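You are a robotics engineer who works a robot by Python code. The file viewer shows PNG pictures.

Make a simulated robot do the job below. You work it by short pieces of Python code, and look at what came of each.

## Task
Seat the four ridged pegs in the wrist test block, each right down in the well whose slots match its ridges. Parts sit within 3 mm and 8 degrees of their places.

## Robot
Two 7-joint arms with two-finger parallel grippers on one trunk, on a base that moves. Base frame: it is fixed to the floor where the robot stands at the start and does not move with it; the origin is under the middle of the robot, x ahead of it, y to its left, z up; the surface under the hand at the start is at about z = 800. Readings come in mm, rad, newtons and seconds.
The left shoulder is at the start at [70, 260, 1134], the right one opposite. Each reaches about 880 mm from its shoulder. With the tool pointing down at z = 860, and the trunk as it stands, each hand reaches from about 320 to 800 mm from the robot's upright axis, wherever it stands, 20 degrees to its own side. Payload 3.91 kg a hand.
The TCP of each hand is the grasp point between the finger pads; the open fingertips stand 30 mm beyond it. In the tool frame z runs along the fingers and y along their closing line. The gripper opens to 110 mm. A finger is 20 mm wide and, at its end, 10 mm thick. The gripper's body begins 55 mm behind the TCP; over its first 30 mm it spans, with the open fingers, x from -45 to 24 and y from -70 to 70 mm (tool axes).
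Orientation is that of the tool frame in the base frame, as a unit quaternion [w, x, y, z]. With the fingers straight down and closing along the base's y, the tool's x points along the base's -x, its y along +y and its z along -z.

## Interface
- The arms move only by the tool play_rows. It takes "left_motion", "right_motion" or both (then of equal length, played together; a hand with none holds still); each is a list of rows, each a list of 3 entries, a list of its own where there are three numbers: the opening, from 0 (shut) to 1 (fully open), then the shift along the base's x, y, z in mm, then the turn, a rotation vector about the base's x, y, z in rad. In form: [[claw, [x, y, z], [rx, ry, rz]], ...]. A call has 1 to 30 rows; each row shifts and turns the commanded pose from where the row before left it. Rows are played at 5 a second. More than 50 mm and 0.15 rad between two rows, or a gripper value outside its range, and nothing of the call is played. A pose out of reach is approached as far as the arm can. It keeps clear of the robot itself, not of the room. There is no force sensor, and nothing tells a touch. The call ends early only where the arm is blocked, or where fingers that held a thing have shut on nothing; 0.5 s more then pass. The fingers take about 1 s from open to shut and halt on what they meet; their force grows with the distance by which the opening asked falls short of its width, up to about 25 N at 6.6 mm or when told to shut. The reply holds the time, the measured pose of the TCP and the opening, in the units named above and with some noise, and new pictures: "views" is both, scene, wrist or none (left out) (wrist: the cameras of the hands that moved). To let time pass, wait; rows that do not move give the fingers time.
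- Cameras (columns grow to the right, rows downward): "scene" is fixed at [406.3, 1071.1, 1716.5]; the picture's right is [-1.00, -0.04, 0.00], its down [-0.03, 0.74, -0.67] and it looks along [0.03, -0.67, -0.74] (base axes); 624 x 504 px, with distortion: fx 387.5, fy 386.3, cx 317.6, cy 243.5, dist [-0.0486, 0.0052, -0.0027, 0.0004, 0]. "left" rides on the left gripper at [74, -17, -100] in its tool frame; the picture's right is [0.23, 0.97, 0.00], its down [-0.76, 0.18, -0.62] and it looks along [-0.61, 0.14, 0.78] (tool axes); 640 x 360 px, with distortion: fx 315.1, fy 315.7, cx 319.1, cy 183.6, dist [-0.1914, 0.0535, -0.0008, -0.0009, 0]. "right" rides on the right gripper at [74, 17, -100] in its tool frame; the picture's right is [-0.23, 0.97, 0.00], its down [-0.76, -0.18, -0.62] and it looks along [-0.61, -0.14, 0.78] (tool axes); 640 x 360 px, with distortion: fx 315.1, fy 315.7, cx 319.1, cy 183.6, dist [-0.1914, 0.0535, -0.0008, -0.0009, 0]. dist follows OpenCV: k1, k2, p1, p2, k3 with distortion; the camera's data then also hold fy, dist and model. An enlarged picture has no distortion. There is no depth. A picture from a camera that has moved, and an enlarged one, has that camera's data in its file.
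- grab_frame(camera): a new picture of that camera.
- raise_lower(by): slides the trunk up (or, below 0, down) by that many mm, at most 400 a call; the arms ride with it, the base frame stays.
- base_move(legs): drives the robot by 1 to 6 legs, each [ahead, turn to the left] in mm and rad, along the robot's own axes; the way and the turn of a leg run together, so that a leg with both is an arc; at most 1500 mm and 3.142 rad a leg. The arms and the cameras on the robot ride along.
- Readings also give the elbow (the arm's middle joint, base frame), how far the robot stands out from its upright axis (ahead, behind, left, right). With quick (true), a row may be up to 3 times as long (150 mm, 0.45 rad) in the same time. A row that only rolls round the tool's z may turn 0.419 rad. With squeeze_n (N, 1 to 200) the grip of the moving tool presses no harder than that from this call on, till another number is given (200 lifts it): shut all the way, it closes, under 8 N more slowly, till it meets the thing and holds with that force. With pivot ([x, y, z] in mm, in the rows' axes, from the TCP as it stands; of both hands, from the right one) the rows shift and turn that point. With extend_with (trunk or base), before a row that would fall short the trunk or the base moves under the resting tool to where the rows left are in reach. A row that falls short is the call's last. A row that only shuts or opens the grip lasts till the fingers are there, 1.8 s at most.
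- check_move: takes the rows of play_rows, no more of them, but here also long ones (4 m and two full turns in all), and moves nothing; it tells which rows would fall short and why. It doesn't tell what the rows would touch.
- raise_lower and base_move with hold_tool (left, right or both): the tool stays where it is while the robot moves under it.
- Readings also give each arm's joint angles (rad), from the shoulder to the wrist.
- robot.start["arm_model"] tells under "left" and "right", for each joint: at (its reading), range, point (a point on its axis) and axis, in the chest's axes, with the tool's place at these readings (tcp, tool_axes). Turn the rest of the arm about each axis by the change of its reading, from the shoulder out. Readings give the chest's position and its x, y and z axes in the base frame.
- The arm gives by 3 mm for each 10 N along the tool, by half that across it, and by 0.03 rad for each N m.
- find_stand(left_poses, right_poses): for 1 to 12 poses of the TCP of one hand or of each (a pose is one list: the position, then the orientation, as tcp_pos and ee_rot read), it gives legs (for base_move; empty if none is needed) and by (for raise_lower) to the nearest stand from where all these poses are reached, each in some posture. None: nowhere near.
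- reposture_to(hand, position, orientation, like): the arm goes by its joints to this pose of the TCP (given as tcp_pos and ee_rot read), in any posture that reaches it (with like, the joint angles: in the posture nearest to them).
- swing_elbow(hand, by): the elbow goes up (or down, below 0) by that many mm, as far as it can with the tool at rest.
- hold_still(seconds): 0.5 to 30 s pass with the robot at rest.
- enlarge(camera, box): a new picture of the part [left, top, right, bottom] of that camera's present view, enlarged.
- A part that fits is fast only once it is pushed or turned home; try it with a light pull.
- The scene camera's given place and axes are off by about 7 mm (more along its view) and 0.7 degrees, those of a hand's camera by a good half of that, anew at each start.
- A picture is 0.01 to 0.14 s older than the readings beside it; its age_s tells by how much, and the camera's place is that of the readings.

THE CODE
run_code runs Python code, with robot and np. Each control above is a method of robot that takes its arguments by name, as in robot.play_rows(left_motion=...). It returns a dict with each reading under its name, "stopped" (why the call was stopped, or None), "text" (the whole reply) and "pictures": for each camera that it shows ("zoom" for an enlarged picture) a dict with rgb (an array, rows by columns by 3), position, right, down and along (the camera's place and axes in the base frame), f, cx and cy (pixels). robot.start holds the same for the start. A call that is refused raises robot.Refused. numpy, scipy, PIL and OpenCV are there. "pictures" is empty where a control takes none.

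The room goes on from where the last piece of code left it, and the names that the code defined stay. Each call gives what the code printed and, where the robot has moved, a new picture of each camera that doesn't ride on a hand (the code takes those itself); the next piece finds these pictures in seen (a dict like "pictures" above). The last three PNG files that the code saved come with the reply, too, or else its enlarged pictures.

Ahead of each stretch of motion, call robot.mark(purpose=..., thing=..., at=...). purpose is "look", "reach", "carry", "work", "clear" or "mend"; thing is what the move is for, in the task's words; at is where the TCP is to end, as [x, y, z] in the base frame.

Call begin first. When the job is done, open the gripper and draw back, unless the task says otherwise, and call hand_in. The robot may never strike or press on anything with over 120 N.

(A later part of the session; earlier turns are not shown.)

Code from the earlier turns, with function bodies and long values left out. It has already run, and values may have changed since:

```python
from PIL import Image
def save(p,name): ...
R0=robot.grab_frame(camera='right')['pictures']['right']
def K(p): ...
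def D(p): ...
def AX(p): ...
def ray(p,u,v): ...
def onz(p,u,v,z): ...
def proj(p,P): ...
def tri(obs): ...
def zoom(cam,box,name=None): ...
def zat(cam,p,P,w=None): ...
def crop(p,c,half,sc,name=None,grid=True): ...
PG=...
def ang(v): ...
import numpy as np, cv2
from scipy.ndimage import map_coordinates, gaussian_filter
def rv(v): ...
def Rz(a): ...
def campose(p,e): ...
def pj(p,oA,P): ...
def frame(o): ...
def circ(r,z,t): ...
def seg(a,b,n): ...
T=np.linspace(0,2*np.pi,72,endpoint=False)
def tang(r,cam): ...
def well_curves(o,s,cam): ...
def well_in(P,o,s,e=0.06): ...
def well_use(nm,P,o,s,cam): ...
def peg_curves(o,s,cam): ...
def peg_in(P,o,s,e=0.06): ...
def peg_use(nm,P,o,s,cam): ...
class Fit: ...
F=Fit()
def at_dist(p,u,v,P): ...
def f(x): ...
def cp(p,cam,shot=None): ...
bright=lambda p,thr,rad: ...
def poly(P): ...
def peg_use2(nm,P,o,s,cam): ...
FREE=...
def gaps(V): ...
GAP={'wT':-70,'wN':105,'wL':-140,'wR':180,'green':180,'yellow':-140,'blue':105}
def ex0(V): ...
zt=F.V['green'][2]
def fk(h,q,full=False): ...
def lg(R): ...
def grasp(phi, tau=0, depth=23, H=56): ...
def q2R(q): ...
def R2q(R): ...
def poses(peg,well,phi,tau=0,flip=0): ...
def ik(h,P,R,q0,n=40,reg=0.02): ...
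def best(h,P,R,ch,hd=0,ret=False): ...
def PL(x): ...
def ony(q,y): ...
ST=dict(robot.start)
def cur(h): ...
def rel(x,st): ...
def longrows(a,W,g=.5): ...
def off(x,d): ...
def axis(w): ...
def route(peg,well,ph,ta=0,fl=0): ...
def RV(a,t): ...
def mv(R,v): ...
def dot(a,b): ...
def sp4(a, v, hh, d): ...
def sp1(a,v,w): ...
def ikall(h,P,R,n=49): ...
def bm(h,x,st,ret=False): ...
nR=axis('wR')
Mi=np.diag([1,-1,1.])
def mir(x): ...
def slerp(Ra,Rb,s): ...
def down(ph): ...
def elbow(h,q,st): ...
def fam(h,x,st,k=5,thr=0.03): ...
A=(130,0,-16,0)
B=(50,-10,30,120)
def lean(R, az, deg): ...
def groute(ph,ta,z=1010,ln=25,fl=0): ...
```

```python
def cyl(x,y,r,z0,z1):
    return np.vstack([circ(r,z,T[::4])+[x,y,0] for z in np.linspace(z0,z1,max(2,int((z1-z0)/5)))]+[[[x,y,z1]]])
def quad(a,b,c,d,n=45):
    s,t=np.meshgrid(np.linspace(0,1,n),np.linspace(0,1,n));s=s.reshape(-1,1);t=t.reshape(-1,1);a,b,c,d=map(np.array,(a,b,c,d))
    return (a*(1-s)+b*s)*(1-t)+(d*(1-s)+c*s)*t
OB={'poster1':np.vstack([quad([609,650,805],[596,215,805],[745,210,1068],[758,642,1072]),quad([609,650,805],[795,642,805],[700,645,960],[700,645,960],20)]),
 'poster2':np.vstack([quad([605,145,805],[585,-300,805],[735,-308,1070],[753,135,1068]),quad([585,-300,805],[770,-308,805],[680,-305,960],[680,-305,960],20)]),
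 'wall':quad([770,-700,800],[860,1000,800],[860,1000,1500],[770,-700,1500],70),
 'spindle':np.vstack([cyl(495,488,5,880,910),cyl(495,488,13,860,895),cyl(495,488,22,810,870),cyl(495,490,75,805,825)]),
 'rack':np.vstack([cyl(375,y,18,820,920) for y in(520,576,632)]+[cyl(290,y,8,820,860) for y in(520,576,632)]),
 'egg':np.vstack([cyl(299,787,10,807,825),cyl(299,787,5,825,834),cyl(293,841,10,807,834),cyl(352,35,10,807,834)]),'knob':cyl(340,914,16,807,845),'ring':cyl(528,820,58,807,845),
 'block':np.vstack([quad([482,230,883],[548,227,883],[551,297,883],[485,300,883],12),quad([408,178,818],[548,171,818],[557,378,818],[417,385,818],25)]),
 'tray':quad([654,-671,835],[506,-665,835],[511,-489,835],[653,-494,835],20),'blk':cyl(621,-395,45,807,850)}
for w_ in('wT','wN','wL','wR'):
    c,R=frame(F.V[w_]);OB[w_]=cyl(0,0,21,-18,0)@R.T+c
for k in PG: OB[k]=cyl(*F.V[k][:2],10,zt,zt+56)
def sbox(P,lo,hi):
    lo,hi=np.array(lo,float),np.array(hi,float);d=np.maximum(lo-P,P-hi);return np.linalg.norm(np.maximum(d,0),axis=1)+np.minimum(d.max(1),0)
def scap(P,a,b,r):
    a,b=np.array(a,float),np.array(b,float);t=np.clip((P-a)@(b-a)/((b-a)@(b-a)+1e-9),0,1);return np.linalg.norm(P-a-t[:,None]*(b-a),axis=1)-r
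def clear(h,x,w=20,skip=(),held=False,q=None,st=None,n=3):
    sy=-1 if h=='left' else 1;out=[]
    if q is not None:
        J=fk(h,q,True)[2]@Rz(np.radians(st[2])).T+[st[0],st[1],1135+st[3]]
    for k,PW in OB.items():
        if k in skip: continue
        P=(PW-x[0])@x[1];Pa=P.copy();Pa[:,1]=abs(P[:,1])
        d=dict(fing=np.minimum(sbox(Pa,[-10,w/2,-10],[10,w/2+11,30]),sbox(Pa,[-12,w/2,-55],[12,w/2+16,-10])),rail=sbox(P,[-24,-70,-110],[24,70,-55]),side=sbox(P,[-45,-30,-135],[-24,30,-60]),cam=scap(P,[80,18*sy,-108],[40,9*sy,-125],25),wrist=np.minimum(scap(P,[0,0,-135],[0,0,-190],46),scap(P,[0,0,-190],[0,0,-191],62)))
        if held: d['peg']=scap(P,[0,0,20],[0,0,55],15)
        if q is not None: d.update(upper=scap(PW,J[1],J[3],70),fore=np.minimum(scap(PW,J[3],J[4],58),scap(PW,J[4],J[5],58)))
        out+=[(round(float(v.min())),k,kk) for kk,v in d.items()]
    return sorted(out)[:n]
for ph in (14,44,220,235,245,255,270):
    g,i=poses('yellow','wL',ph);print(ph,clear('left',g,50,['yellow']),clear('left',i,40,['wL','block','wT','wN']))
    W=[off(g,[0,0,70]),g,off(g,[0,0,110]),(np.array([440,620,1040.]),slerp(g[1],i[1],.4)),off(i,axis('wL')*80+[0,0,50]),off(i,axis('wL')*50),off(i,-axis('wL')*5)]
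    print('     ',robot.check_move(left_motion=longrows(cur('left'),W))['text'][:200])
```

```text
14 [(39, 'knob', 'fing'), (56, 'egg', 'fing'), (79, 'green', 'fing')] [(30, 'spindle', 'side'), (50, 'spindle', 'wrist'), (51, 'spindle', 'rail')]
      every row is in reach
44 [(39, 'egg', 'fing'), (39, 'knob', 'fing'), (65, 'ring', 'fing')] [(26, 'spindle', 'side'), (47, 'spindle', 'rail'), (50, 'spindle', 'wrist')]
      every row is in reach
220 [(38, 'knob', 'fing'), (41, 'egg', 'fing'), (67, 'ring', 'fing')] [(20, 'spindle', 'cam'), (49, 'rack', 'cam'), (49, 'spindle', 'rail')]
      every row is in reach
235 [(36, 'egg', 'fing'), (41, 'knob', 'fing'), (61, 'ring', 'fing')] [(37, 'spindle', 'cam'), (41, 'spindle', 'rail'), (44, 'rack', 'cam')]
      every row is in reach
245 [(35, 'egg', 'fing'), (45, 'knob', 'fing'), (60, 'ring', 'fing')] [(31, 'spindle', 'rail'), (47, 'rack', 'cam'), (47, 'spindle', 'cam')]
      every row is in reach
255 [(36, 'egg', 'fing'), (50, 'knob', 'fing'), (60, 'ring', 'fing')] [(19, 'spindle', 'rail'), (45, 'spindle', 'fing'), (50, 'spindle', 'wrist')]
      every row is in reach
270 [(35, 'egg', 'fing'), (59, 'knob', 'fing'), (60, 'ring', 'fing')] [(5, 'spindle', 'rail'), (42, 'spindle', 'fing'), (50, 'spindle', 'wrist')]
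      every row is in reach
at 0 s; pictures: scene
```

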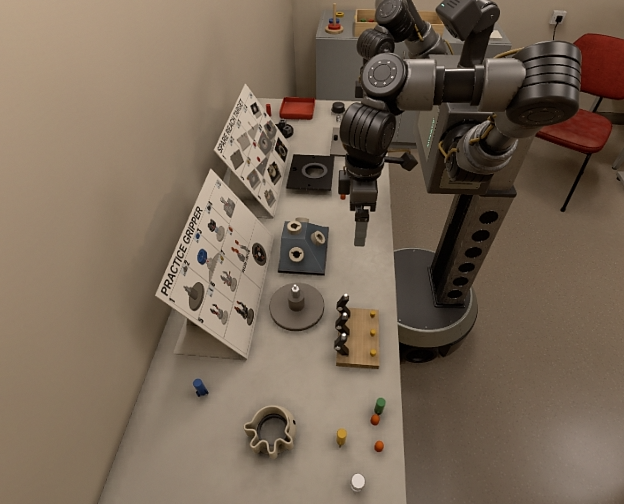

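```python
CMD={h:(cur(h)[0],down(180)) for h in('left','right')};GR={'left':1.,'right':1.}
def upd(r):
    for k,v in r.items():
        if k not in('pictures',): ST[k]=v
    return r
def curve(a,W,blend=60):
    X=[a]+list(W);L=[max(np.linalg.norm(X[i+1][0]-X[i][0]),330*np.linalg.norm(lg(X[i+1][1]@X[i][1].T)),1e-6) for i in range(len(X)-1)]
    mix=lambda u,v,s:(u[0]*(1-s)+v[0]*s,slerp(u[1],v[1],s));out=[a];last=a
    for i in range(1,len(X)):
        if i<len(X)-1:
            b=min(blend,L[i-1]/2,L[i]/2);p=mix(X[i-1],X[i],1-b/L[i-1]);n=mix(X[i],X[i+1],b/L[i])
            out+=[mix(last,p,s) for s in np.linspace(0,1,21)[1:]]+[mix(mix(p,X[i],s),mix(X[i],n,s),s) for s in np.linspace(0,1,21)[1:]];last=n
        else: out+=[mix(last,X[i],s) for s in np.linspace(0,1,21)[1:]]
    s=np.r_[0,np.cumsum([max(np.linalg.norm(v[0]-u[0]),330*np.linalg.norm(lg(v[1]@u[1].T)))+1e-9 for u,v in zip(out,out[1:])])]
    def at(f):
        x=np.interp(f*s[-1],s,np.arange(len(s)));i=min(int(x),len(s)-2);return mix(out[i],out[i+1],x-i)
    return at,s[-1]
def prof(n):
    v=np.minimum(1,np.minimum(np.arange(n)+.7,n-np.arange(n)-.5)/2.7);return np.cumsum(v)/v.sum()
def nrows(L,v):
    n=1
    while np.diff(np.r_[0,prof(n)]).max()*L>v:n+=1
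    return n
def mkrows(h,W,grip=None,v=44,n=None,blend=60):
    at,L=curve(CMD[h],W,blend);n=n or nrows(L,v);X=[at(f) for f in prof(n)];g1=GR[h] if grip is None else grip/110
    rows=longrows(CMD[h],X)
    for i,r in enumerate(rows): r[0]=float(GR[h]+(g1-GR[h])*min(1,(i+1)/max(1,n*.7)))
    return rows,X,g1
def report(h):
    P,R=cur(h);print(h,'t',ST['t'],'tcp',P,'err',(P-CMD[h][0]).round(2),np.degrees(lg(R@CMD[h][1].T)).round(2),'grip',ST[h+'_grip_width'],'q',ST[h+'_joint angles'],'chest',ST['chest position'],'stopped',ST['stopped'])
def go(h,W,grip=None,v=44,n=None,blend=60,**kw):
    rows,X,g1=mkrows(h,W,grip,v,n,blend)
    c=robot.check_move(**{h+'_motion':rows})['text']
    if 'every row' not in c: print('NOT PLAYED',c);return
    r=upd(robot.play_rows(**{h+'_motion':rows},**kw));GR[h]=g1;CMD[h]=X[-1];report(h)
    if r['stopped']: print(r['text']);CMD[h]=cur(h)
    return r
def pathclear(h,W,w=50,skip=(),held=False,blend=60):
    at,L=curve(CMD[h],W,blend);return [(round(f,2),)+clear(h,at(f),w,skip,held)[0] for f in np.linspace(0,1,15).tolist()]
g,i=poses('yellow','wL',238)
W=[off(g,[-5,-25,150]),off(g,[0,0,50])]
print(pathclear('left',W))
robot.mark(purpose='reach',thing='yellow ridged peg',at=g[0].tolist())
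r=go('left',W,grip=52,views='wrist')
print(r['text'])
L1=r['pictures']['left'];save(L1,'a.png')
```

```text
[(0.0, 218, 'rack', 'fing'), (0.07, 205, 'rack', 'fing'), (0.14, 191, 'rack', 'fing'), (0.21, 178, 'rack', 'fing'), (0.29, 164, 'rack', 'fing'), (0.36, 150, 'rack', 'fing'), (0.43, 137, 'rack', 'fing'), (0.5, 123, 'rack', 'fing'), (0.57, 116, 'rack', 'fing'), (0.64, 118, 'rack', 'fing'), (0.71, 127, 'rack', 'fing'), (0.79, 116, 'yellow', 'fing'), (0.86, 88, 'yellow', 'fing'), (0.93, 59, 'yellow', 'fing'), (1.0, 31, 'yellow', 'fing')]
left t 3.1 tcp [372.8 828.6 921.3] err [-0.85 -0.39  1.53] [-0.16  0.04 -0.  ] grip 53.1 q [-1.0, 2.087, -0.061, 0.695, -0.873, 0.997, 2.372] chest [1.0, -0.1, 1134.8] stopped None
t: 3.1
left_tcp_pos: [372.8, 828.6, 921.3]
left_ee_rot: [-0.001, -0.485, 0.875, -0.001]
left_grip_width: 53.1
left_joint angles: [-1.0, 2.087, -0.061, 0.695, -0.873, 0.997, 2.372]
left_elbow: [244.0, 588.7, 1210.2]
right_tcp_pos: [313.7, 44.4, 1130.8]
right_ee_rot: [0.0, -0.001, 1.0, 0.0]
right_grip_width: 109.8
right_joint angles: [2.508, -0.042, -1.641, 1.95, -1.012, 0.803, -2.515]
right_elbow: [293.0, -212.7, 1436.7]
left joints allow a turn about the tool's z of: [6.283, -0.873]
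trunk travel left (down, up): [-644.0, 296.0]
robot x, y, heading: [0.3, -1.4, 0.001]
stands out: [436.0, 284.0, 880.0, 323.0]
chest position: [1.0, -0.1, 1134.8]
chest axes: [[1.0, 0.0001, -0.0001], [-0.0001, 1.0, -0.0003], [0.0001, 0.0003, 1.0]]
at 3 s; pictures: scene, a.png
```

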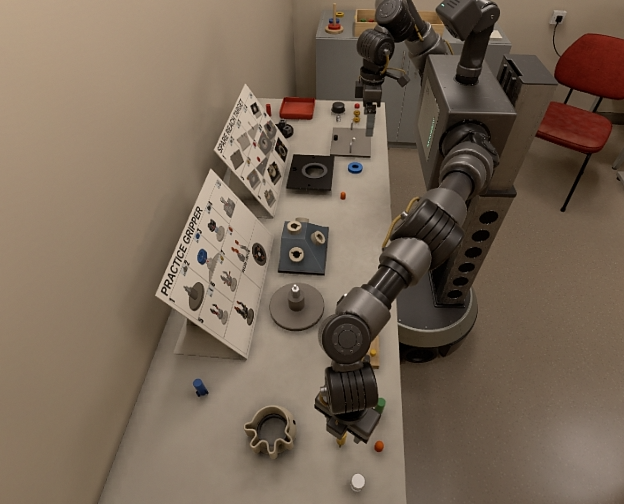

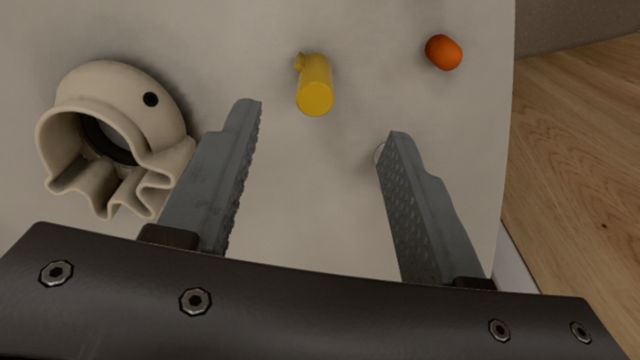

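```python
SH=0
def shot():
    global SH;SH+=1;k='s%d'%SH;F.V[k]=np.zeros(6);F.prior[k]=(np.zeros(6),np.array([.25,.25,.25,.04,.04,.04]));FREE[k]=None;return k
s0=shot();s0r=shot()
for ob in F.obs:
    if ob['cam']=='left':ob['shot']=s0
    if ob['cam']=='right':ob['shot']=s0r
s1=shot()
Y1=zoom('left',[235,40,395,130]);FL=zoom('left',[190,85,297,145]);FR=zoom('left',[345,120,452,180])
Image.fromarray(np.vstack([np.hstack([FL['rgb'][:355,:635],FR['rgb'][:355,:635]])]).astype(np.uint8)).save('b.png')
oY1=dict(p=Y1,cam='left',obj='yellow',kind='peg',shot=s1)
F.show([oY1],'a.png',600)
zoom('scene',[295,375,399,459],'c.png')
```

```text
at 3 s; pictures: b.png, a.png, c.png
```

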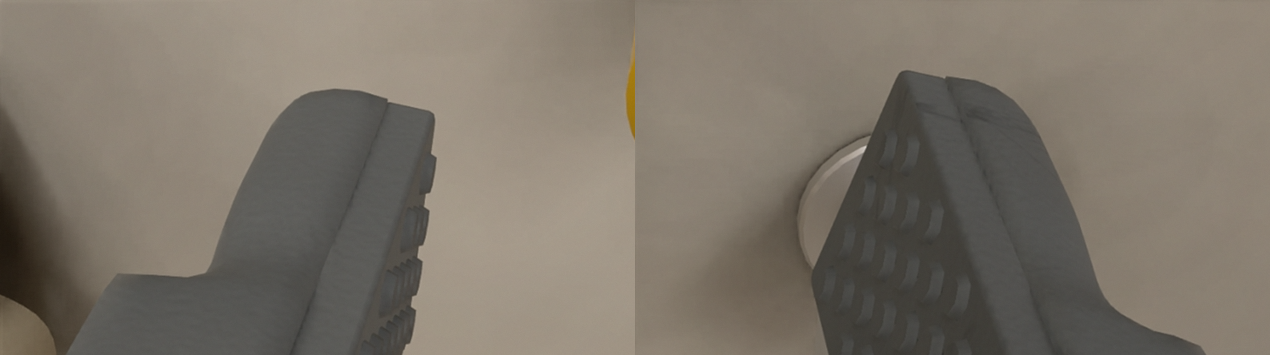

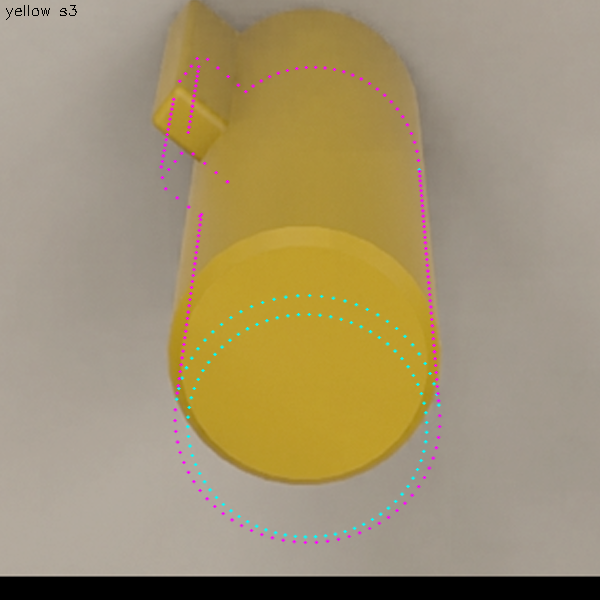

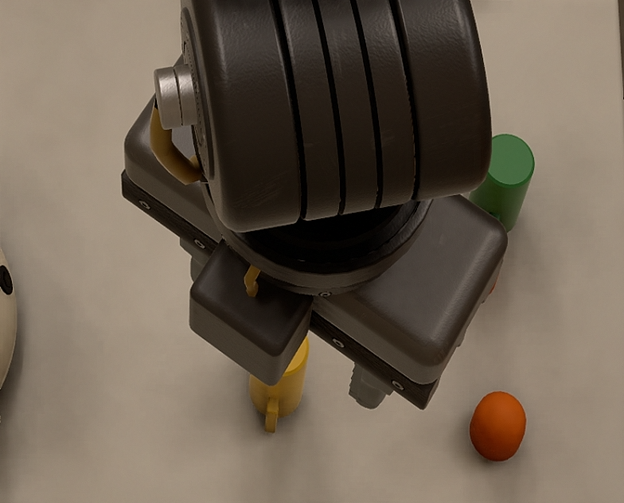

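```python
src=open('fit.py').read().replace("for ob in obs: s.search(ob,w)","for ob in obs:\n                if w>0: s.search(ob,w)\n            w=abs(w)")
ns={};exec(src,ns);Fit.solve=ns['Fit'].solve
def lock(ob,init=None,free=(0,1,2,5,6),wins=(6,4,2,1,.5)):
    k=ob['obj'];keep=F.V[k].copy()
    if init is not None:F.V[k][:3]+=init
    F.prior[k]=(F.V[k].copy(),np.array([3,3,3,2,2,3,3.]))
    F.solve({k:list(free)},[ob],wins=wins,extra=gaps,quiet=True);out=F.V[k].copy();im=F.draw(ob);F.V[k]=keep;del F.prior[k]
    print('lock',k,out.round(2),(out-keep).round(2),len(ob['idx']));return im
top=onz(cp(Y1,'left'),*pj(Y1,F.cam(oY1,F.V),(F.V['yellow'][:3]+[0,0,55.2])[None])[0]+[-2,-36],862)
im=lock(oY1,np.r_[top[:2]-F.V['yellow'][:2],0],wins=(2,1,.5))
SCR={}
ims=[]
for cam,P0,pts in(('left',L1,[(56,273),(195,301),(499,330),(581,332)]),('right',R0,[(558,244),(450,266),(194,299),(117,303)])):
    SCR[cam]=[];row=[]
    for u,v in pts:
        l=min(max(u-53,0),533);t_=min(v-30,300);z=zoom(cam,[l,t_,l+107,t_+60])
        o,d=ray(P0,u,v);dl=AX(P0)@d;c=proj(z,z['position']+AX(z).T@dl*60)[0];SCR[cam].append([z,c]);row.append(cv2.resize(crop(z,c,120,1.6),(384,384)))
    ims.append(np.hstack(row))
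Image.fromarray(np.vstack(ims)).save('b.png');Image.fromarray(im).save('a.png')
```

```text
lock yellow [372.11 823.75 807.91   0.     0.    82.85 -57.14] [-1.55 -5.24  1.14  0.    0.    1.3   1.34] 177
at 3 s; pictures: b.png, a.png
```

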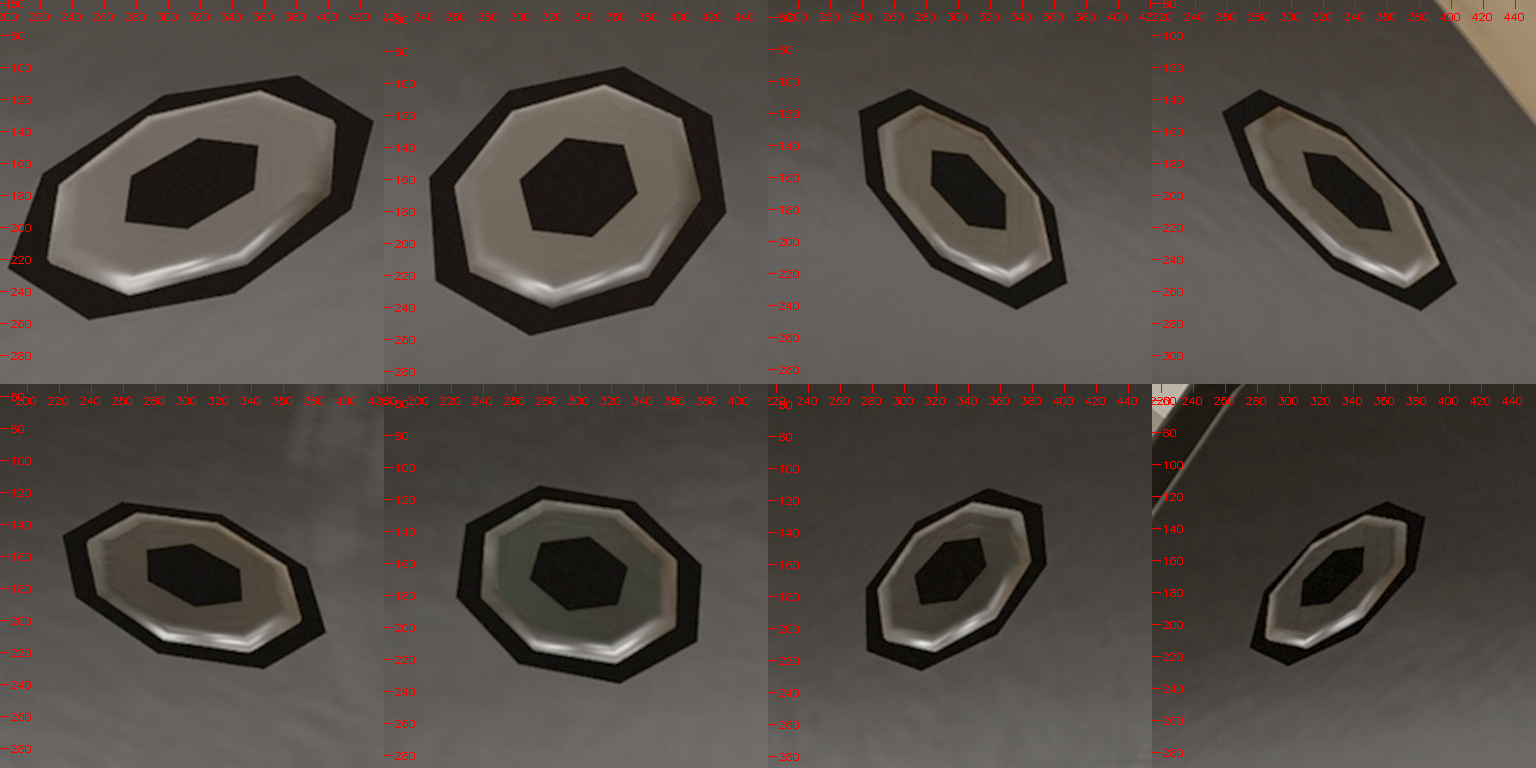

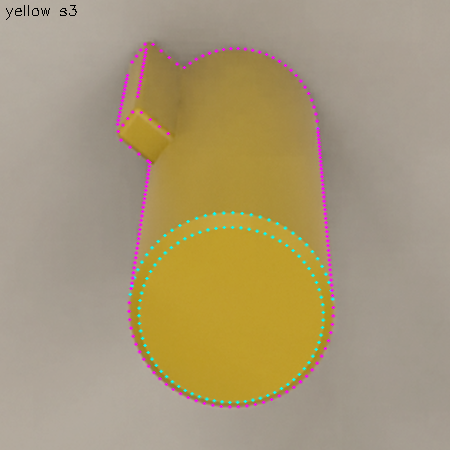

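```python
from scipy import ndimage as ndi
P,R=cur('left');print(R.T@(L1['position']-P),(AX(L1)@R).round(4).tolist(),Y1['position'],L1['position'])
R1=robot.grab_frame(camera='right')['pictures']['right'];P,R=cur('right');print(R.T@(R1['position']-P),(AX(R1)@R).round(4).tolist())
def nomcam(h):
    s=-1 if h=='left' else 1;p=np.array([73.8,17.25*s,-100.]);a=np.array([-.6075,-.142*s,.7816]);a/=np.linalg.norm(a);r=np.array([a[1],-a[0],0]);r/=np.linalg.norm(r)
    return dict(position=p,right=r,down=np.cross(a,r),along=a)
print(nomcam('left'))
def intool(p,h): q={k:v for k,v in p.items()};q.update(nomcam(h));return q
LM=[]
for cam in SCR:
    for j,(z,c) in enumerate(SCR[cam]):
        gimg=gaussian_filter(z['rgb'].mean(2),1);u,v=int(c[0]),int(c[1]);lab,n=ndi.label(gimg<gimg[v,u]+(22 if cam=='left' else 10));m=lab==lab[v,u];cy,cx=ndi.center_of_mass(m);print(cam,j,m.sum(),round(cx,1),round(cy,1))
        s=(-1 if cam=='left' else 1)*(1 if j<2 else -1);k=2 if j in(0,3) else 3
        LM.append((cam,intool(z,cam),(cx,cy),lambda V,s=s,k=k:[V['scr'][0],s*V['scr'][k],V['scr'][1]],1.2))
F.V['scr']=np.array([24,-60,58,29.]);F.V['fin']=np.array([10,30,.6,4.2,10,30]);F.prior['fin']=(F.V['fin'].copy(),np.array([.4,.6,.6,1,.6,.8]));FREE['scr']=None;FREE['fin']=None
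w2=53.1/2
for p,q,f_ in((FL,(434,113),lambda V:[V['fin'][0],-w2-V['fin'][2],V['fin'][1]]),(FR,(266,71),lambda V:[V['fin'][0],w2+V['fin'][2],V['fin'][1]]),(FR,(176,273),lambda V:[-V['fin'][0],w2+V['fin'][2],V['fin'][1]]),
   (FL,(388,99),lambda V:[V['fin'][4],-w2-V['fin'][3],V['fin'][5]]),(FR,(311,77),lambda V:[V['fin'][4],w2+V['fin'][3],V['fin'][5]])):
    LM.append(('left',intool(p,'left'),q,f_,3))
def exl(V): return np.concatenate([(pj(p,campose(p,V[c]),np.array([f(V)]))[0]-q)/s for c,p,q,f,s in LM])
def ex1(V): return np.r_[ex0(V),exl(V)]
F.obs.append(oY1)
F.solve(FREE,wins=(-20,-2,.6,.5),extra=ex1);print(exl(F.V))
```

```text
[ 73.281 -16.46  -98.288] [[0.2278, 0.9738, 0.0013], [-0.7623, 0.1791, -0.6219], [-0.6059, 0.1408, 0.7829]] [ 348.   758.  1019.8] [ 348.   758.  1019.8]
[  73.967   16.748 -100.2  ] [[-0.2296, 0.9732, 0.0006], [-0.7602, -0.179, -0.6245], [-0.6078, -0.1439, 0.781]]
{'position': array([  73.8 ,  -17.25, -100.  ]), 'right': array([0.228, 0.974, 0.   ]), 'down': array([-0.761,  0.178, -0.624]), 'along': array([-0.607,  0.142,  0.782])}
left 0 3268 314.7 172.5
left 1 3294 335.2 165.0
left 2 1584 306.1 167.5
left 3 1405 334.8 197.5
right 0 1664 304.2 171.4
right 1 2044 299.7 166.4
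right 2 1263 328.8 163.9
right 3 896 326.6 170.2
scene [-0.41  3.54 11.14 -0.4   0.42 -0.25] sd [0.75 0.91 0.78 0.03 0.05 0.04]
left [-2.04 -1.28 11.09  0.26 -0.17  0.2 ] sd [0.14 0.37 0.95 0.04 0.04 0.03]
right [-4.2   1.2  -1.17 -0.28  0.15  0.25] sd [0.13 0.38 1.01 0.07 0.06 0.03]
well [20.9   0.8  10.35  1.    2.46 15.64 18.  ] sd [0.03 0.02 0.03 0.04 0.06]
peg [ 9.85  1.   54.91  1.82 14.78 25.73  0.44] sd [0.02 0.1  0.02 0.04 0.12 0.14]
wT [519.49 263.24 898.24   0.     0.01 182.62 112.62] sd [0.71 0.36 1.14 0.05 0.05 0.3  0.31]
wN [442.32 273.5  863.14  -1.93 -45.3   17.65 122.65] sd [0.64 0.31 1.15 0.16 0.16 0.17 0.17]
wL [ 508.02  345.84  863.94  -40.33    2.22  -22.78 -162.78] sd [0.65 0.34 1.15 0.18 0.29 0.37 0.37]
green [ 290.5   756.9   804.58    0.      0.     77.18 -102.81] sd [0.32 0.46 1.13 0.2  0.19]
yellow [375.17 824.94 804.55   0.     0.    81.92 -58.08] sd [0.35 0.55 1.12 0.18 0.18]
blue [701.04 731.98 804.56   0.     0.    61.53 166.56] sd [0.62 0.65 1.13 0.24 0.22]
wR [501.66 193.71 860.37  54.09  -3.09 -57.58 122.42] sd [0.74 0.33 1.18 0.17 0.21 0.41 0.42]
s1 [-0.27 -0.17 -0.28 -0.    0.05  0.05] sd [0.22 0.21 0.21 0.04 0.03 0.03]
s2 [ 0.14 -0.01  0.16 -0.01  0.   -0.01] sd [0.24 0.24 0.23 0.04 0.04 0.04]
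s3 [-0.03  0.21  0.13  0.    0.   -0.01] sd [0.23 0.21 0.24 0.04 0.04 0.04]
scr [ 24.21 -67.57  47.5   26.06] sd [0.37 0.8  0.39 0.22]
fin [ 9.79 29.75  1.62  5.19 10.02 29.8 ] sd [0.16 0.52 0.23 0.3  0.36 0.65]
[('wT', 181, 0.12), ('wN', 184, 0.12), ('wL', 136, 0.11), ('wN', 182, 0.04), ('wN', 183, 0.05), ('wL', 40, 0.06), ('wT', 87, 0.05), ('wL', 69, 0.07), ('green', 175, 0.1), ('green', 189, 0.13), ('yellow', 203, 0.09), ('yellow', 167, 0.08), ('blue', 198, 0.1), ('blue', 173, 0.09), ('wR', 71, 0.08), ('wR', 75, 0.08), ('wR', 8, 0.13), ('yellow', 177, 0.06)]
[ 0.68  -0.257 -0.66  -0.34  -0.535  0.257  0.553  0.554  0.488 -0.237 -0.588 -0.065 -0.153  0.084  0.221  0.296  0.794  0.249 -0.086 -0.58   0.465  0.165
 -0.006  0.282 -0.102 -0.351]
at 3 s; pictures: none, as the robot has not moved
```

```python
F.prior['scene']=(np.zeros(6),np.array([4,4,12,.45,.45,.45]))
for h in('left','right'):F.prior[h]=(np.zeros(6),np.array([2.5,2.5,7,.25,.25,.25]))
SS=np.array([.5,.5,.5,.06,.06,.06])
def shot():
    global SH;SH+=1;k='s%d'%SH;F.V[k]=np.zeros(6);F.prior[k]=(np.zeros(6),SS);FREE[k]=None;return k
for k in(s0,s0r,s1):F.prior[k]=(np.zeros(6),SS)
F.prior['fin']=(np.array([10,30,1.2,4.8,10,30]),np.array([.4,.6,.8,1.5,.6,.8]))
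F.solve(FREE,wins=(-2,.5),extra=ex1,quiet=True)
for k in('left','right','scene','peg','well','yellow','fin','scr'):print(k,F.V[k].round(2))
def grasp(phi,tau=0,depth=24,H=55):
    R=Rz(np.radians(phi))@rv([0,np.radians(tau),0])@np.diag([1,-1,-1.])
    g=np.array([0,0,H-depth/2]);return g-R[:,2]*(30-depth/2),R
g,i=poses('yellow','wL',238)
r=go('left',[g],grip=40,v=22,views='wrist')
L2=r['pictures']['left'];Y2=zoom('left',[235,60,395,150]);s2=shot()
oY2=dict(p=Y2,cam='left',obj='yellow',kind='peg',shot=s2)
Image.fromarray(lock(oY2,wins=(2,1,.5))).save('b.png');save(L2,'a.png')
def camtool(p,h):
    n=nomcam(h);R=campose(p,np.zeros(6))[1].T@AX(n);return p['position']-R@n['position'],R
print(camtool(L2,'left')[0]-g[0],ST['right_tcp_pos'],robot.grab_frame(camera='right')['pictures']['right']['position'])
```

```text
left [-2.07 -1.43 11.74  0.24 -0.2   0.19]
right [-4.21  1.01 -0.47 -0.27  0.14  0.26]
scene [-0.52  3.74 10.91 -0.39  0.43 -0.23]
peg [ 9.86  1.   54.95  1.82 14.78 25.74  0.43]
well [20.9   0.8  10.35  1.    2.46 15.65 18.02]
yellow [375.21 825.21 803.84   0.     0.    81.97 -58.04]
fin [ 9.76 29.96  1.58  5.07 10.05 29.89]
scr [ 24.12 -67.04  47.31  25.96]
left t 4.3 tcp [375.7 824.  864.5] err [ 0.49 -1.21 -0.34] [-0.21  0.14 -0.1 ] grip 40.3 q [-1.129, 2.044, 0.063, 0.73, -0.782, 0.904, 2.449] chest [1.1, -0.0, 1134.8] stopped None
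lock yellow [374.67 825.   804.04   0.     0.    82.94 -57.06] [-0.54 -0.22  0.19  0.    0.    0.97  0.98] 118
[-1.339 -0.888 -1.075] [313.8, 44.4, 1130.8] [ 239.8   61.  1231. ]
at 4 s; pictures: scene, b.png, a.png
```

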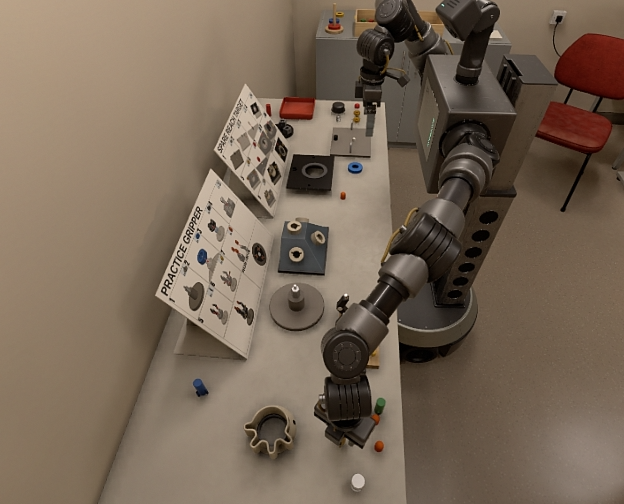

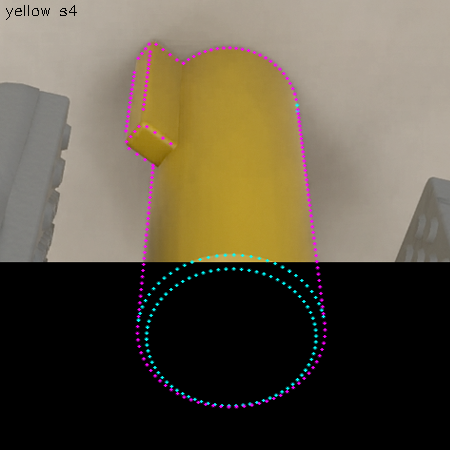

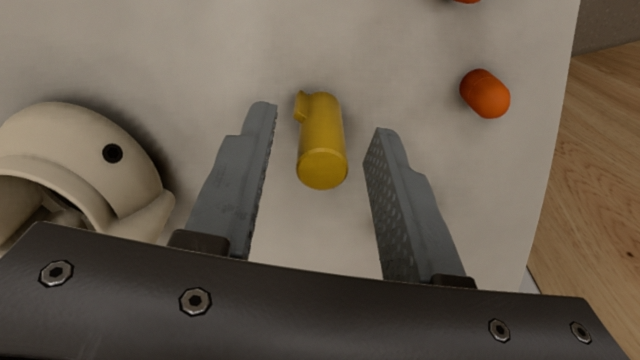

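```python
Y2=zoom('left',[210,78,430,202]);oY2=dict(p=Y2,cam='left',obj='yellow',kind='peg',shot=s2);lock(oY2,wins=(2,1,.5));F.obs.append(oY2)
def grip(h,w,**kw):
    r=upd(robot.play_rows(**{h+'_motion':[[w/110,[0,0,0],[0,0,0]]]},**kw));GR[h]=w/110;report(h);return r
r=grip('left',0,views='wrist');L3=r['pictures']['left'];save(L3,'a.png')
F.solve(FREE,wins=(-2,.5),extra=ex1,quiet=True)
for k in('left','right','scene','peg','well','yellow',s1,s2):print(k,F.V[k].round(2))
FLIP=np.diag([1,-1,-1.])
def fingmask(toolpose,w=20,m=1.2):
    def f(uv,PW,oA,nm):
        P=(PW-toolpose[0])@toolpose[1];c=(oA[0]-toolpose[0])@toolpose[1];Q=P[:,None]+(c-P)[:,None]*np.linspace(0,.75,260)[None,:,None]
        y=abs(Q[...,1]);hit=(abs(Q[...,0])<10+m)&(y>w/2-m)&(y<w/2+13+m)&(Q[...,2]<30+m)
        hit|=(abs(Q[...,0])<12+m)&(y>w/2-m)&(y<w/2+19+m)&(Q[...,2]<10)
        hit|=(abs(Q[...,0])<25)&(y<72)&(Q[...,2]<-48)
        return ~hit.any(1)
    return f
def inhand(h,name,init=None,wins=(1.5,.8,.4,.3),png='b.png',extra_mask=None):
    z=zoom(h,[210,78,430,202]);k='h_'+name
    if init is not None:F.V[k]=np.array(init,float)
    fm=fingmask((np.zeros(3),FLIP));ob=dict(p=intool(z,h),cam=h,obj=k,kind='peg',ref=(np.zeros(3),FLIP),mask=fm if extra_mask is None else (lambda *a:fm(*a)&extra_mask(*a)));GAP[k]=GAP[name]
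    F.solve({k:None},[ob],wins=wins,extra=gaps)
    if png:F.show([ob],png,600)
    return ob
def initfrom(name,tp):
    Rr=tp[1]@FLIP;c=Rr.T@(F.V[name][:3]-tp[0]);a=ang(Rr[:,0]);return np.r_[c,0,0,F.V[name][5]-a,F.V[name][6]-a]
ini=initfrom('yellow',camtool(L3,'left'));print(ini)
ob=inhand('left','yellow',ini)
print(camtool(L3,'left')[0]-g[0])
```

```text
lock yellow [374.74 825.09 803.65   0.     0.    83.   -57.  ] [-0.47 -0.13 -0.19  0.    0.    1.04  1.04] 178
left t 5.2 tcp [375.9 824.3 864.1] err [ 0.69 -0.91 -0.74] [-0.26 -0.01 -0.1 ] grip 18.5 q [-1.133, 2.044, 0.065, 0.728, -0.78, 0.908, 2.45] chest [1.1, -0.0, 1134.8] stopped None
left [-2.06 -1.4  11.69  0.23 -0.2   0.19]
right [-4.21  1.04 -0.52 -0.28  0.14  0.26]
scene [-0.29  3.82 10.92 -0.4   0.44 -0.23]
peg [ 9.86  1.   54.92  1.8  14.84 25.75  0.43]
well [20.9   0.8  10.35  1.    2.46 15.64 18.01]
yellow [375.05 825.17 803.82   0.     0.    82.09 -57.9 ]
s3 [ 0.11  0.18  0.21 -0.01  0.01 -0.01]
s4 [-0.2   0.24  0.02 -0.02  0.03 -0.01]
[ -1.378   0.49  -59.533   0.      0.    204.269  64.283]
h_yellow [ -1.31   0.46 -59.99  -0.19   0.37 206.27  66.27] sd [0.21 0.09 0.64 0.17 0.37 0.72 0.71]
[('h_yellow', 103, 0.04)]
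[-1.189 -0.617 -1.483]
at 5 s; pictures: scene, a.png, b.png
```

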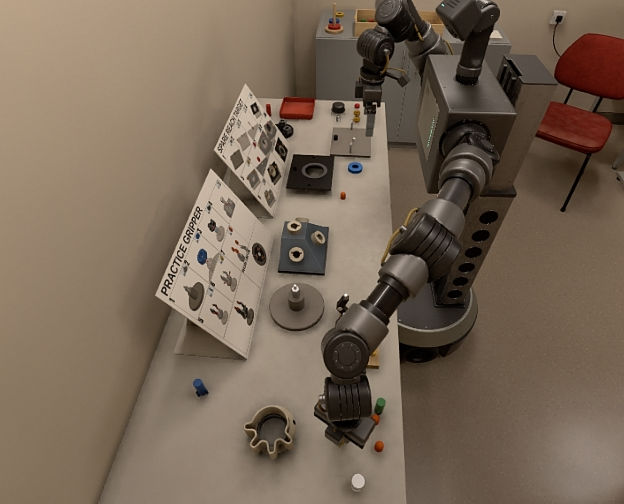

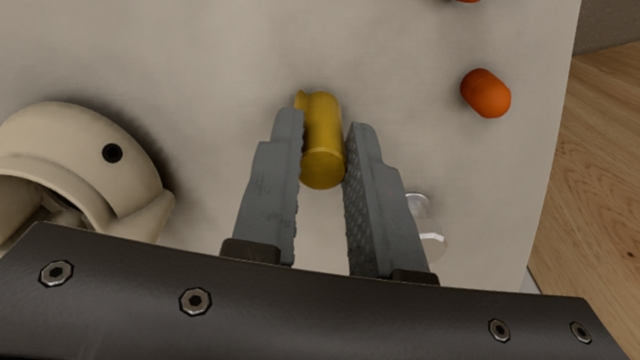

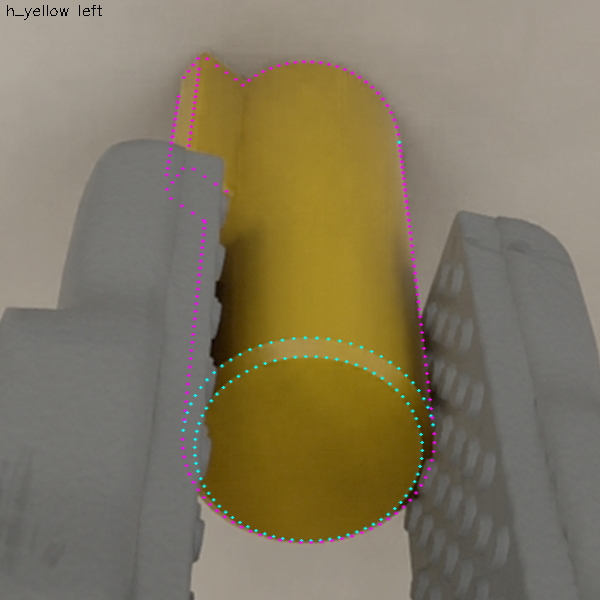

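```python
F.V['h_yellow']=np.array([-1.25,.45,-59.8,-.15,.2,205.2,65.2])
def target(name,well,d,flip=0):
    w=F.V[well] if isinstance(well,str) else well;hp=F.V['h_'+name]
    c,Rp=frame(hp);cw,Rw=frame(w);Rr=Rw@Rz(np.radians(w[5]-hp[5]+flip))@Rp.T
    return cw+Rw[:,2]*d-Rr@c,Rr@FLIP
i=target('yellow','wL',35);g=CMD['left']
W=[off(g,[0,0,120]),(np.array([420,660,1045.]),slerp(g[1],i[1],.3)),off(i,axis('wL')*45+[-10,10,30]),i]
print(pathclear('left',W,20,['yellow'],True))
robot.mark(purpose='carry',thing='yellow ridged peg',at=target('yellow','wL',-18)[0].tolist())
print(len(mkrows('left',W)[0]))
if min(c[1] for c in pathclear('left',W,20,['yellow','wL'],True))>25:
    r=go('left',W,views='wrist');L4=r['pictures']['left'];save(L4,'a.png')
    print(camtool(L4,'left')[0]-i[0]);save(robot.grab_frame(camera='right')['pictures']['right'],'b.png')
```

```text
[(0.0, 51, 'egg', 'fing'), (0.07, 66, 'egg', 'peg'), (0.14, 96, 'green', 'peg'), (0.21, 103, 'rack', 'peg'), (0.29, 69, 'rack', 'peg'), (0.36, 61, 'rack', 'peg'), (0.43, 66, 'rack', 'peg'), (0.5, 70, 'rack', 'peg'), (0.57, 74, 'rack', 'peg'), (0.64, 63, 'spindle', 'peg'), (0.71, 47, 'spindle', 'peg'), (0.79, 43, 'spindle', 'peg'), (0.86, 53, 'spindle', 'peg'), (0.93, 61, 'spindle', 'fing'), (1.0, 21, 'wL', 'peg')]
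21
left t 9.7 tcp [510.6 406.5 934. ] err [-0.63 -1.56 -0.63] [-0.16  0.25  0.1 ] grip 18.5 q [-0.908, 2.192, 0.41, 1.588, -0.45, 0.942, 1.599] chest [1.1, -0.2, 1135.1] stopped None
[-0.761 -1.249 -1.01 ]
at 10 s; pictures: scene, a.png, b.png
```

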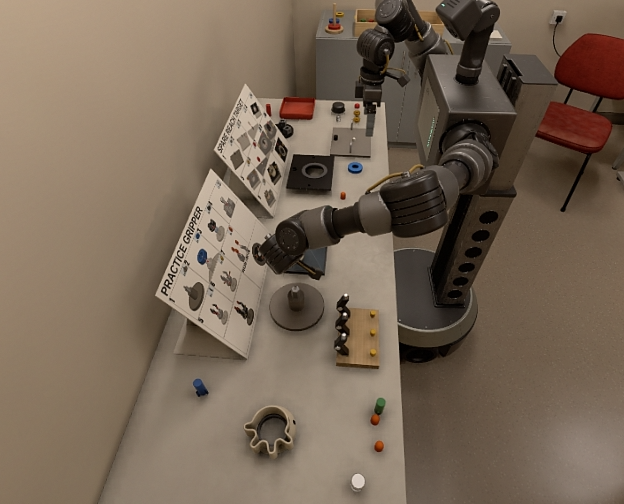

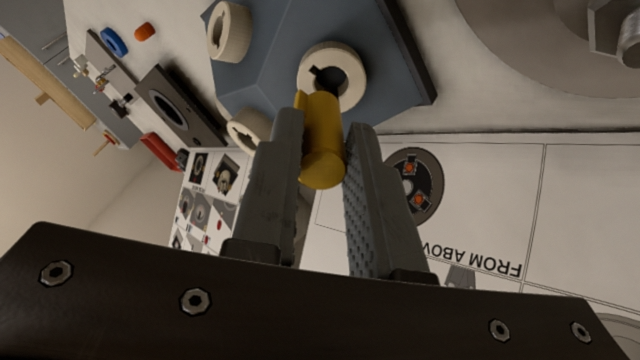

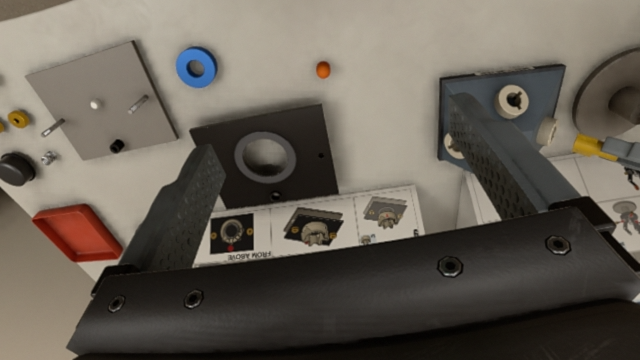

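```python
def handmask(p,h,name=None,w=20):
    tp=camtool(p,h);fm=fingmask(tp,w,1.8)
    def f(uv,PW,oA,nm):
        ok=fm(uv,PW,oA,nm)
        if name:
            hp=F.V['h_'+name];c,Rp=frame(hp);tr=lambda X:((X-tp[0])@tp[1]@FLIP-c)@Rp
            P=tr(PW);cc=tr(oA[0]);Q=P[:,None]+(cc-P)[:,None]*np.linspace(0,.7,300)[None,:,None];ok&=~peg_in(Q,hp,F.V['peg'],-1.3).any(1)
        return ok
    return f
def wellobs(h,p,well,s,name=None,w=20,wins=(2.5,1.5,.8,.4),free=(0,1,2)):
    c,R=frame(F.V[well]);uv=proj(cp(p,h),cyl(0,0,24,-20,2)@R.T+c);lo,hi=uv.min(0),uv.max(0);W=max(hi[0]-lo[0],(hi[1]-lo[1])*16/9,107);H=W*9/16;m=(lo+hi)/2
    l=min(max(m[0]-W/2,0),640-W);t=min(max(m[1]-H/2,0),360-H);z=zoom(h,[l,t,l+W,t+H])
    ob=dict(p=z,cam=h,obj=well,kind='well',shot=s,mask=handmask(z,h,name,w));im=lock(ob,free=free,wins=wins);return ob,im
def relpose(pegpose,w,a_peg):
    cw,Rw=frame(w);d=Rw.T@(pegpose[0]-cw);M=Rw.T@pegpose[1]
    return d.round(2),np.degrees(M[:2,2]).round(2),round((ang(M@Rz(np.radians(a_peg))[:,0])-w[5]+90)%180-90,2)
def heldpose(tp,name):
    c,Rp=frame(F.V['h_'+name]);return tp[0]+tp[1]@FLIP@c,tp[1]@FLIP@Rp
def truetool(p,h,s):
    o,A=campose(p,F.V[h]+F.V[s]);on,An=campose(nomcam(h),F.V[h]);R=A.T@An;return o-R@on,R
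keep=F.V['h_yellow'].copy();obh=inhand('left','yellow',png=None)
s4=shot();O=[wellobs('left',L4,w,s4,'yellow') for w in('wL','wN','wT')]
F.obs+=[o for o,_ in O];F.solve(FREE,wins=(-5,.5,.4),extra=ex1,quiet=True)
for k in('left','right','scene','peg','well','wL','wN','wT',s4):print(k,F.V[k].round(2))
tp=truetool(L4,'left',s4);print('true tool - cmd',tp[0]-CMD['left'][0],np.degrees(lg(tp[1]@CMD['left'][1].T)))
print('rel',relpose(heldpose(tp,'yellow'),F.V['wL'],F.V['h_yellow'][5]))
def toobj(pose,a):
    z=pose[1][:,2];v=np.cross([0,0,1],z);v*=np.arccos(z[2])/(np.linalg.norm(v)+1e-12);M=rv(v).T@pose[1];b=ang(M[:,0]);return np.r_[pose[0],np.degrees(v[:2]),a[0]+b,a[1]+b]
F.V['tmp']=toobj(heldpose(tp,'yellow'),F.V['h_yellow'][5:]);GAP['tmp']=GAP['yellow']
z=zat('right',R0,[508,370,895],120);z.update({k:R0[k] for k in('position','right','down','along')})
obr=dict(p=z,cam='right',obj='tmp',kind='peg',shot=s0r,mask=fingmask(tp));imr=lock(obr,wins=(2,1,.5),free=(0,1,2,5,6))
Image.fromarray(np.vstack([np.hstack([F.draw(o) for o,_ in O]),np.hstack([F.draw(obh),F.draw(obr),imr])])).save('a.png')
```

```text
h_yellow [ -0.68   0.67 -58.69  -0.46   0.84 204.43  64.43] sd [0.18 0.07 0.55 0.15 0.32 0.5  0.49]
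[('h_yellow', 115, 0.06)]
lock wL [ 506.78  348.3   865.84  -40.37    2.18  -22.73 -162.73] [-1.4   2.53  2.61  0.    0.    0.    0.  ] 12
lock wN [440.68 271.72 859.84  -1.92 -45.29  17.66 122.66] [-1.78 -1.68 -2.66  0.    0.    0.    0.  ] 40
lock wT [516.43 262.29 896.77   0.     0.01 182.64 112.63] [-3.25 -0.83 -0.78  0.    0.    0.    0.  ] 20
left [-2.05 -1.52 12.33  0.22 -0.21  0.2 ]
right [-4.23  0.96  0.16 -0.33  0.12  0.27]
scene [ 0.33  4.73 11.67 -0.41  0.46 -0.26]
peg [ 9.86  1.   54.87  1.8  14.83 25.73  0.46]
well [20.9   0.8  10.36  1.    2.46 15.64 18.  ]
wL [ 507.95  346.05  862.67  -40.32    2.18  -22.75 -162.75]
wN [442.29 273.7  861.86  -1.84 -45.26  17.67 122.66]
wT [519.37 263.58 897.15  -0.     0.01 182.59 112.58]
s5 [ 0.23  0.44  0.34  0.01 -0.03  0.04]
true tool - cmd [-0.136 -1.314 -0.966] [-0.162  0.29   0.197]
rel (array([-0.5 , -0.83, 34.77]), array([-0.56,  0.48]), np.float64(-0.41))
lock tmp [510.61 367.53 889.29 -40.8    1.56 333.91 193.9 ] [ 1.93 -0.39 -0.42  0.    0.   -3.15 -3.15] 67
at 10 s; pictures: a.png
```

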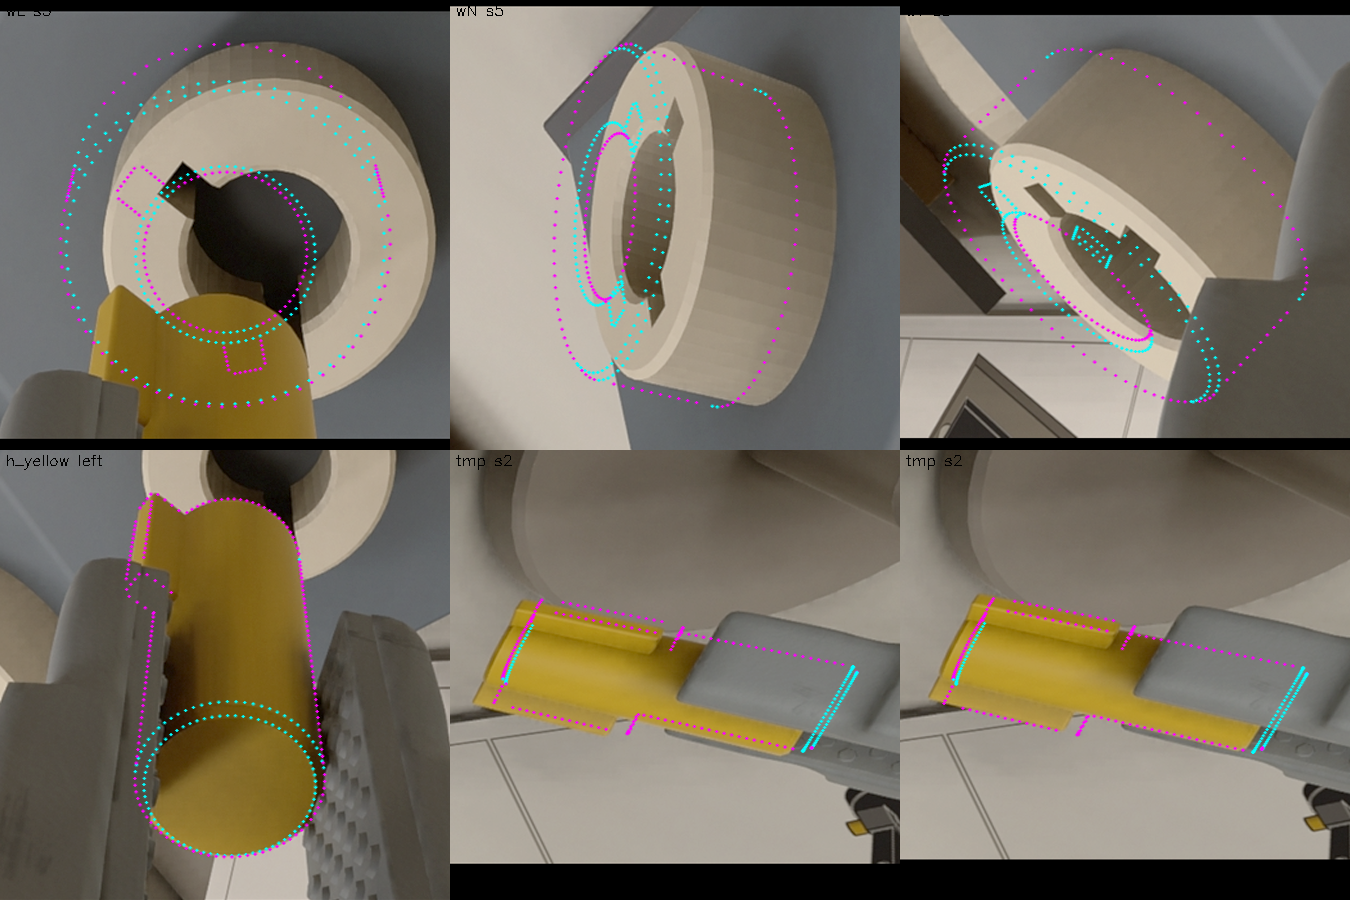

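```python
def coarse(ob,rng_mm=12):
    uv,n,vis,use,nm,sc,PW,oA=F.pts(ob,F.V,True);ok=vis&use
    if ob.get('mask') is not None: ok&=ob['mask'](uv,PW,oA,nm)
    uv,n=uv[ok],n[ok];im=255*(ob['p']['rgb']/255.)**.7;sg=max(1,.35*sc)
    gx=np.stack([gaussian_filter(im[...,i],sg,order=(0,1)) for i in range(3)],-1);gy=np.stack([gaussian_filter(im[...,i],sg,order=(1,0)) for i in range(3)],-1)
    st=np.arange(-rng_mm,rng_mm+.01,.4)*sc;S=np.stack(np.meshgrid(st,st),-1).reshape(-1,2);Q=np.round(uv[None]+S[:,None]).astype(int);H,W=im.shape[:2]
    ins=(Q[...,0]>=0)&(Q[...,0]<W)&(Q[...,1]>=0)&(Q[...,1]<H);u=Q[...,0].clip(0,W-1);v=Q[...,1].clip(0,H-1)
    G=np.linalg.norm(gx[v,u]*n[None,:,0,None]+gy[v,u]*n[None,:,1,None],axis=2);b=S[(np.sqrt(G)*ins).sum(1).argmax()]/sc
    return oA[1][0]*b[0]+oA[1][1]*b[1]
def lock(ob,init=None,free=(0,1,2,5,6),wins=(1.5,1,.6,.4)):
    k=ob['obj'];keep=F.V[k].copy()
    F.V[k][:3]+=coarse(ob) if init is None else init
    F.prior[k]=(F.V[k].copy(),np.array([5,5,5,2,2,3,3.]))
    F.solve({k:list(free)},[ob],wins=wins,extra=gaps,quiet=True);out=F.V[k].copy();im=F.draw(ob);F.V[k]=keep;del F.prior[k];ob['fit']=out
    print('lock',k,out.round(2),(out-keep).round(2),len(ob['idx']));return im
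ims=[lock(o,free=range(7)) for o,_ in O]+[lock(obr)]
SS=np.array([2.5,2.5,2.5,.35,.35,.35])
for k in(s0,s0r,s1,s2,s4):F.prior[k]=(np.zeros(6),SS)
LINK=[(s1,s2)]
def ex1(V): return np.concatenate([ex0(V),exl(V)]+[(V[a]-V[b])/np.array([.8,.8,.8,.12,.12,.12]) for a,b in LINK])
F.solve(FREE,wins=(-30,-3,.5,.4),extra=ex1)
tp=truetool(L4,'left',s4);print('true tool - cmd',tp[0]-CMD['left'][0],np.degrees(lg(tp[1]@CMD['left'][1].T)))
print('rel',relpose(heldpose(tp,'yellow'),F.V['wL'],F.V['h_yellow'][5]))
Image.fromarray(np.vstack([np.hstack(ims[:2]),np.hstack(ims[2:])])).save('a.png')
```

```text
lock wL [ 510.54  350.37  860.23  -39.97    1.77  -22.25 -162.25] [ 2.59  4.32 -2.44  0.35 -0.41  0.5   0.5 ] 125
lock wN [445.03 277.77 859.23  -1.71 -45.01  17.35 122.35] [ 2.75  4.08 -2.62  0.13  0.25 -0.32 -0.32] 150
lock wT [522.42 266.86 893.98  -0.     0.15 182.59 112.59] [ 3.04  3.28 -3.17  0.    0.15 -0.    0.  ] 41
lock tmp [506.98 361.82 891.48 -40.8    1.56 335.19 195.19] [-1.7  -6.1   1.76  0.    0.   -1.86 -1.86] 119
scene [-0.17  5.1   9.81 -0.39  0.53 -0.13] sd [1.72 1.46 3.16 0.04 0.09 0.1 ]
left [-2.13 -1.41 13.41  0.11 -0.25  0.17] sd [0.19 0.51 1.52 0.14 0.07 0.04]
right [-4.21  0.73  1.43 -0.11  0.06  0.25] sd [0.18 0.5  1.66 0.2  0.1  0.06]
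well [20.95  0.8  10.37  1.    2.47 15.67 18.  ] sd [0.07 0.04 0.02 0.07 0.07]
peg [ 9.87  1.   55.09  1.81 14.84 25.79  0.42] sd [0.04 0.2  0.02 0.06 0.15 0.13]
wT [521.6  263.52 895.67   0.     0.01 182.81 112.81] sd [1.59 1.46 1.79 0.05 0.05 0.32 0.33]
wN [444.24 273.62 860.55  -1.84 -45.07  17.81 122.81] sd [1.47 1.41 1.84 0.16 0.12 0.21 0.21]
wL [ 509.9   346.24  861.21  -40.26    1.91  -22.34 -162.33] sd [1.48 1.31 1.84 0.15 0.22 0.28 0.27]
green [ 290.58  757.9   801.8     0.      0.     77.2  -102.8 ] sd [1.27 1.41 1.93 0.23 0.22]
yellow [375.33 826.43 801.78   0.     0.    82.04 -57.96] sd [1.33 1.56 1.94 0.21 0.21]
blue [702.4  734.09 801.79   0.     0.    61.66 166.69] sd [1.8  1.59 1.93 0.27 0.26]
wR [503.86 193.89 857.77  54.09  -2.88 -57.58 122.42] sd [1.65 1.61 1.86 0.16 0.24 0.44 0.45]
s1 [-0.63 -0.29 -0.8   0.15 -0.02  0.19] sd [1.18 1.13 1.31 0.14 0.11 0.11]
s2 [ 0.38  1.47  0.66 -0.25  0.05  0.13] sd [1.98 1.6  1.53 0.21 0.15 0.12]
s3 [ 0.73  0.53  1.15 -0.07  0.26 -0.22] sd [1.3  1.26 1.37 0.16 0.14 0.16]
scr [ 23.63 -65.91  46.78  25.67] sd [0.47 1.14 0.62 0.34]
fin [ 9.66 30.03  1.27  4.68 10.   29.84] sd [0.17 0.53 0.33 0.42 0.37 0.65]
s4 [ 0.43  0.54  0.72 -0.09  0.29 -0.21] sd [1.3  1.23 1.42 0.16 0.14 0.16]
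s5 [-2.64  0.29  1.37  0.19  0.14  0.19] sd [1.53 1.15 1.45 0.17 0.14 0.1 ]
[('wT', 179, 0.12), ('wN', 183, 0.12), ('wL', 136, 0.12), ('wN', 180, 0.06), ('wN', 181, 0.07), ('wL', 42, 0.07), ('wT', 86, 0.07), ('wL', 68, 0.07), ('green', 175, 0.1), ('green', 184, 0.14), ('yellow', 201, 0.1), ('yellow', 169, 0.08), ('blue', 199, 0.1), ('blue', 173, 0.09), ('wR', 67, 0.08), ('wR', 75, 0.06), ('wR', 8, 0.13), ('yellow', 175, 0.05), ('yellow', 179, 0.07), ('wL', 119, 0.02), ('wN', 148, 0.03), ('wT', 60, 0.02)]
true tool - cmd [-1.267 -4.09   0.564] [-0.447  0.285  0.234]
rel (array([-3.46, -5.25, 35.05]), array([-0.34,  0.82]), np.float64(-0.71))
at 10 s; pictures: a.png
```

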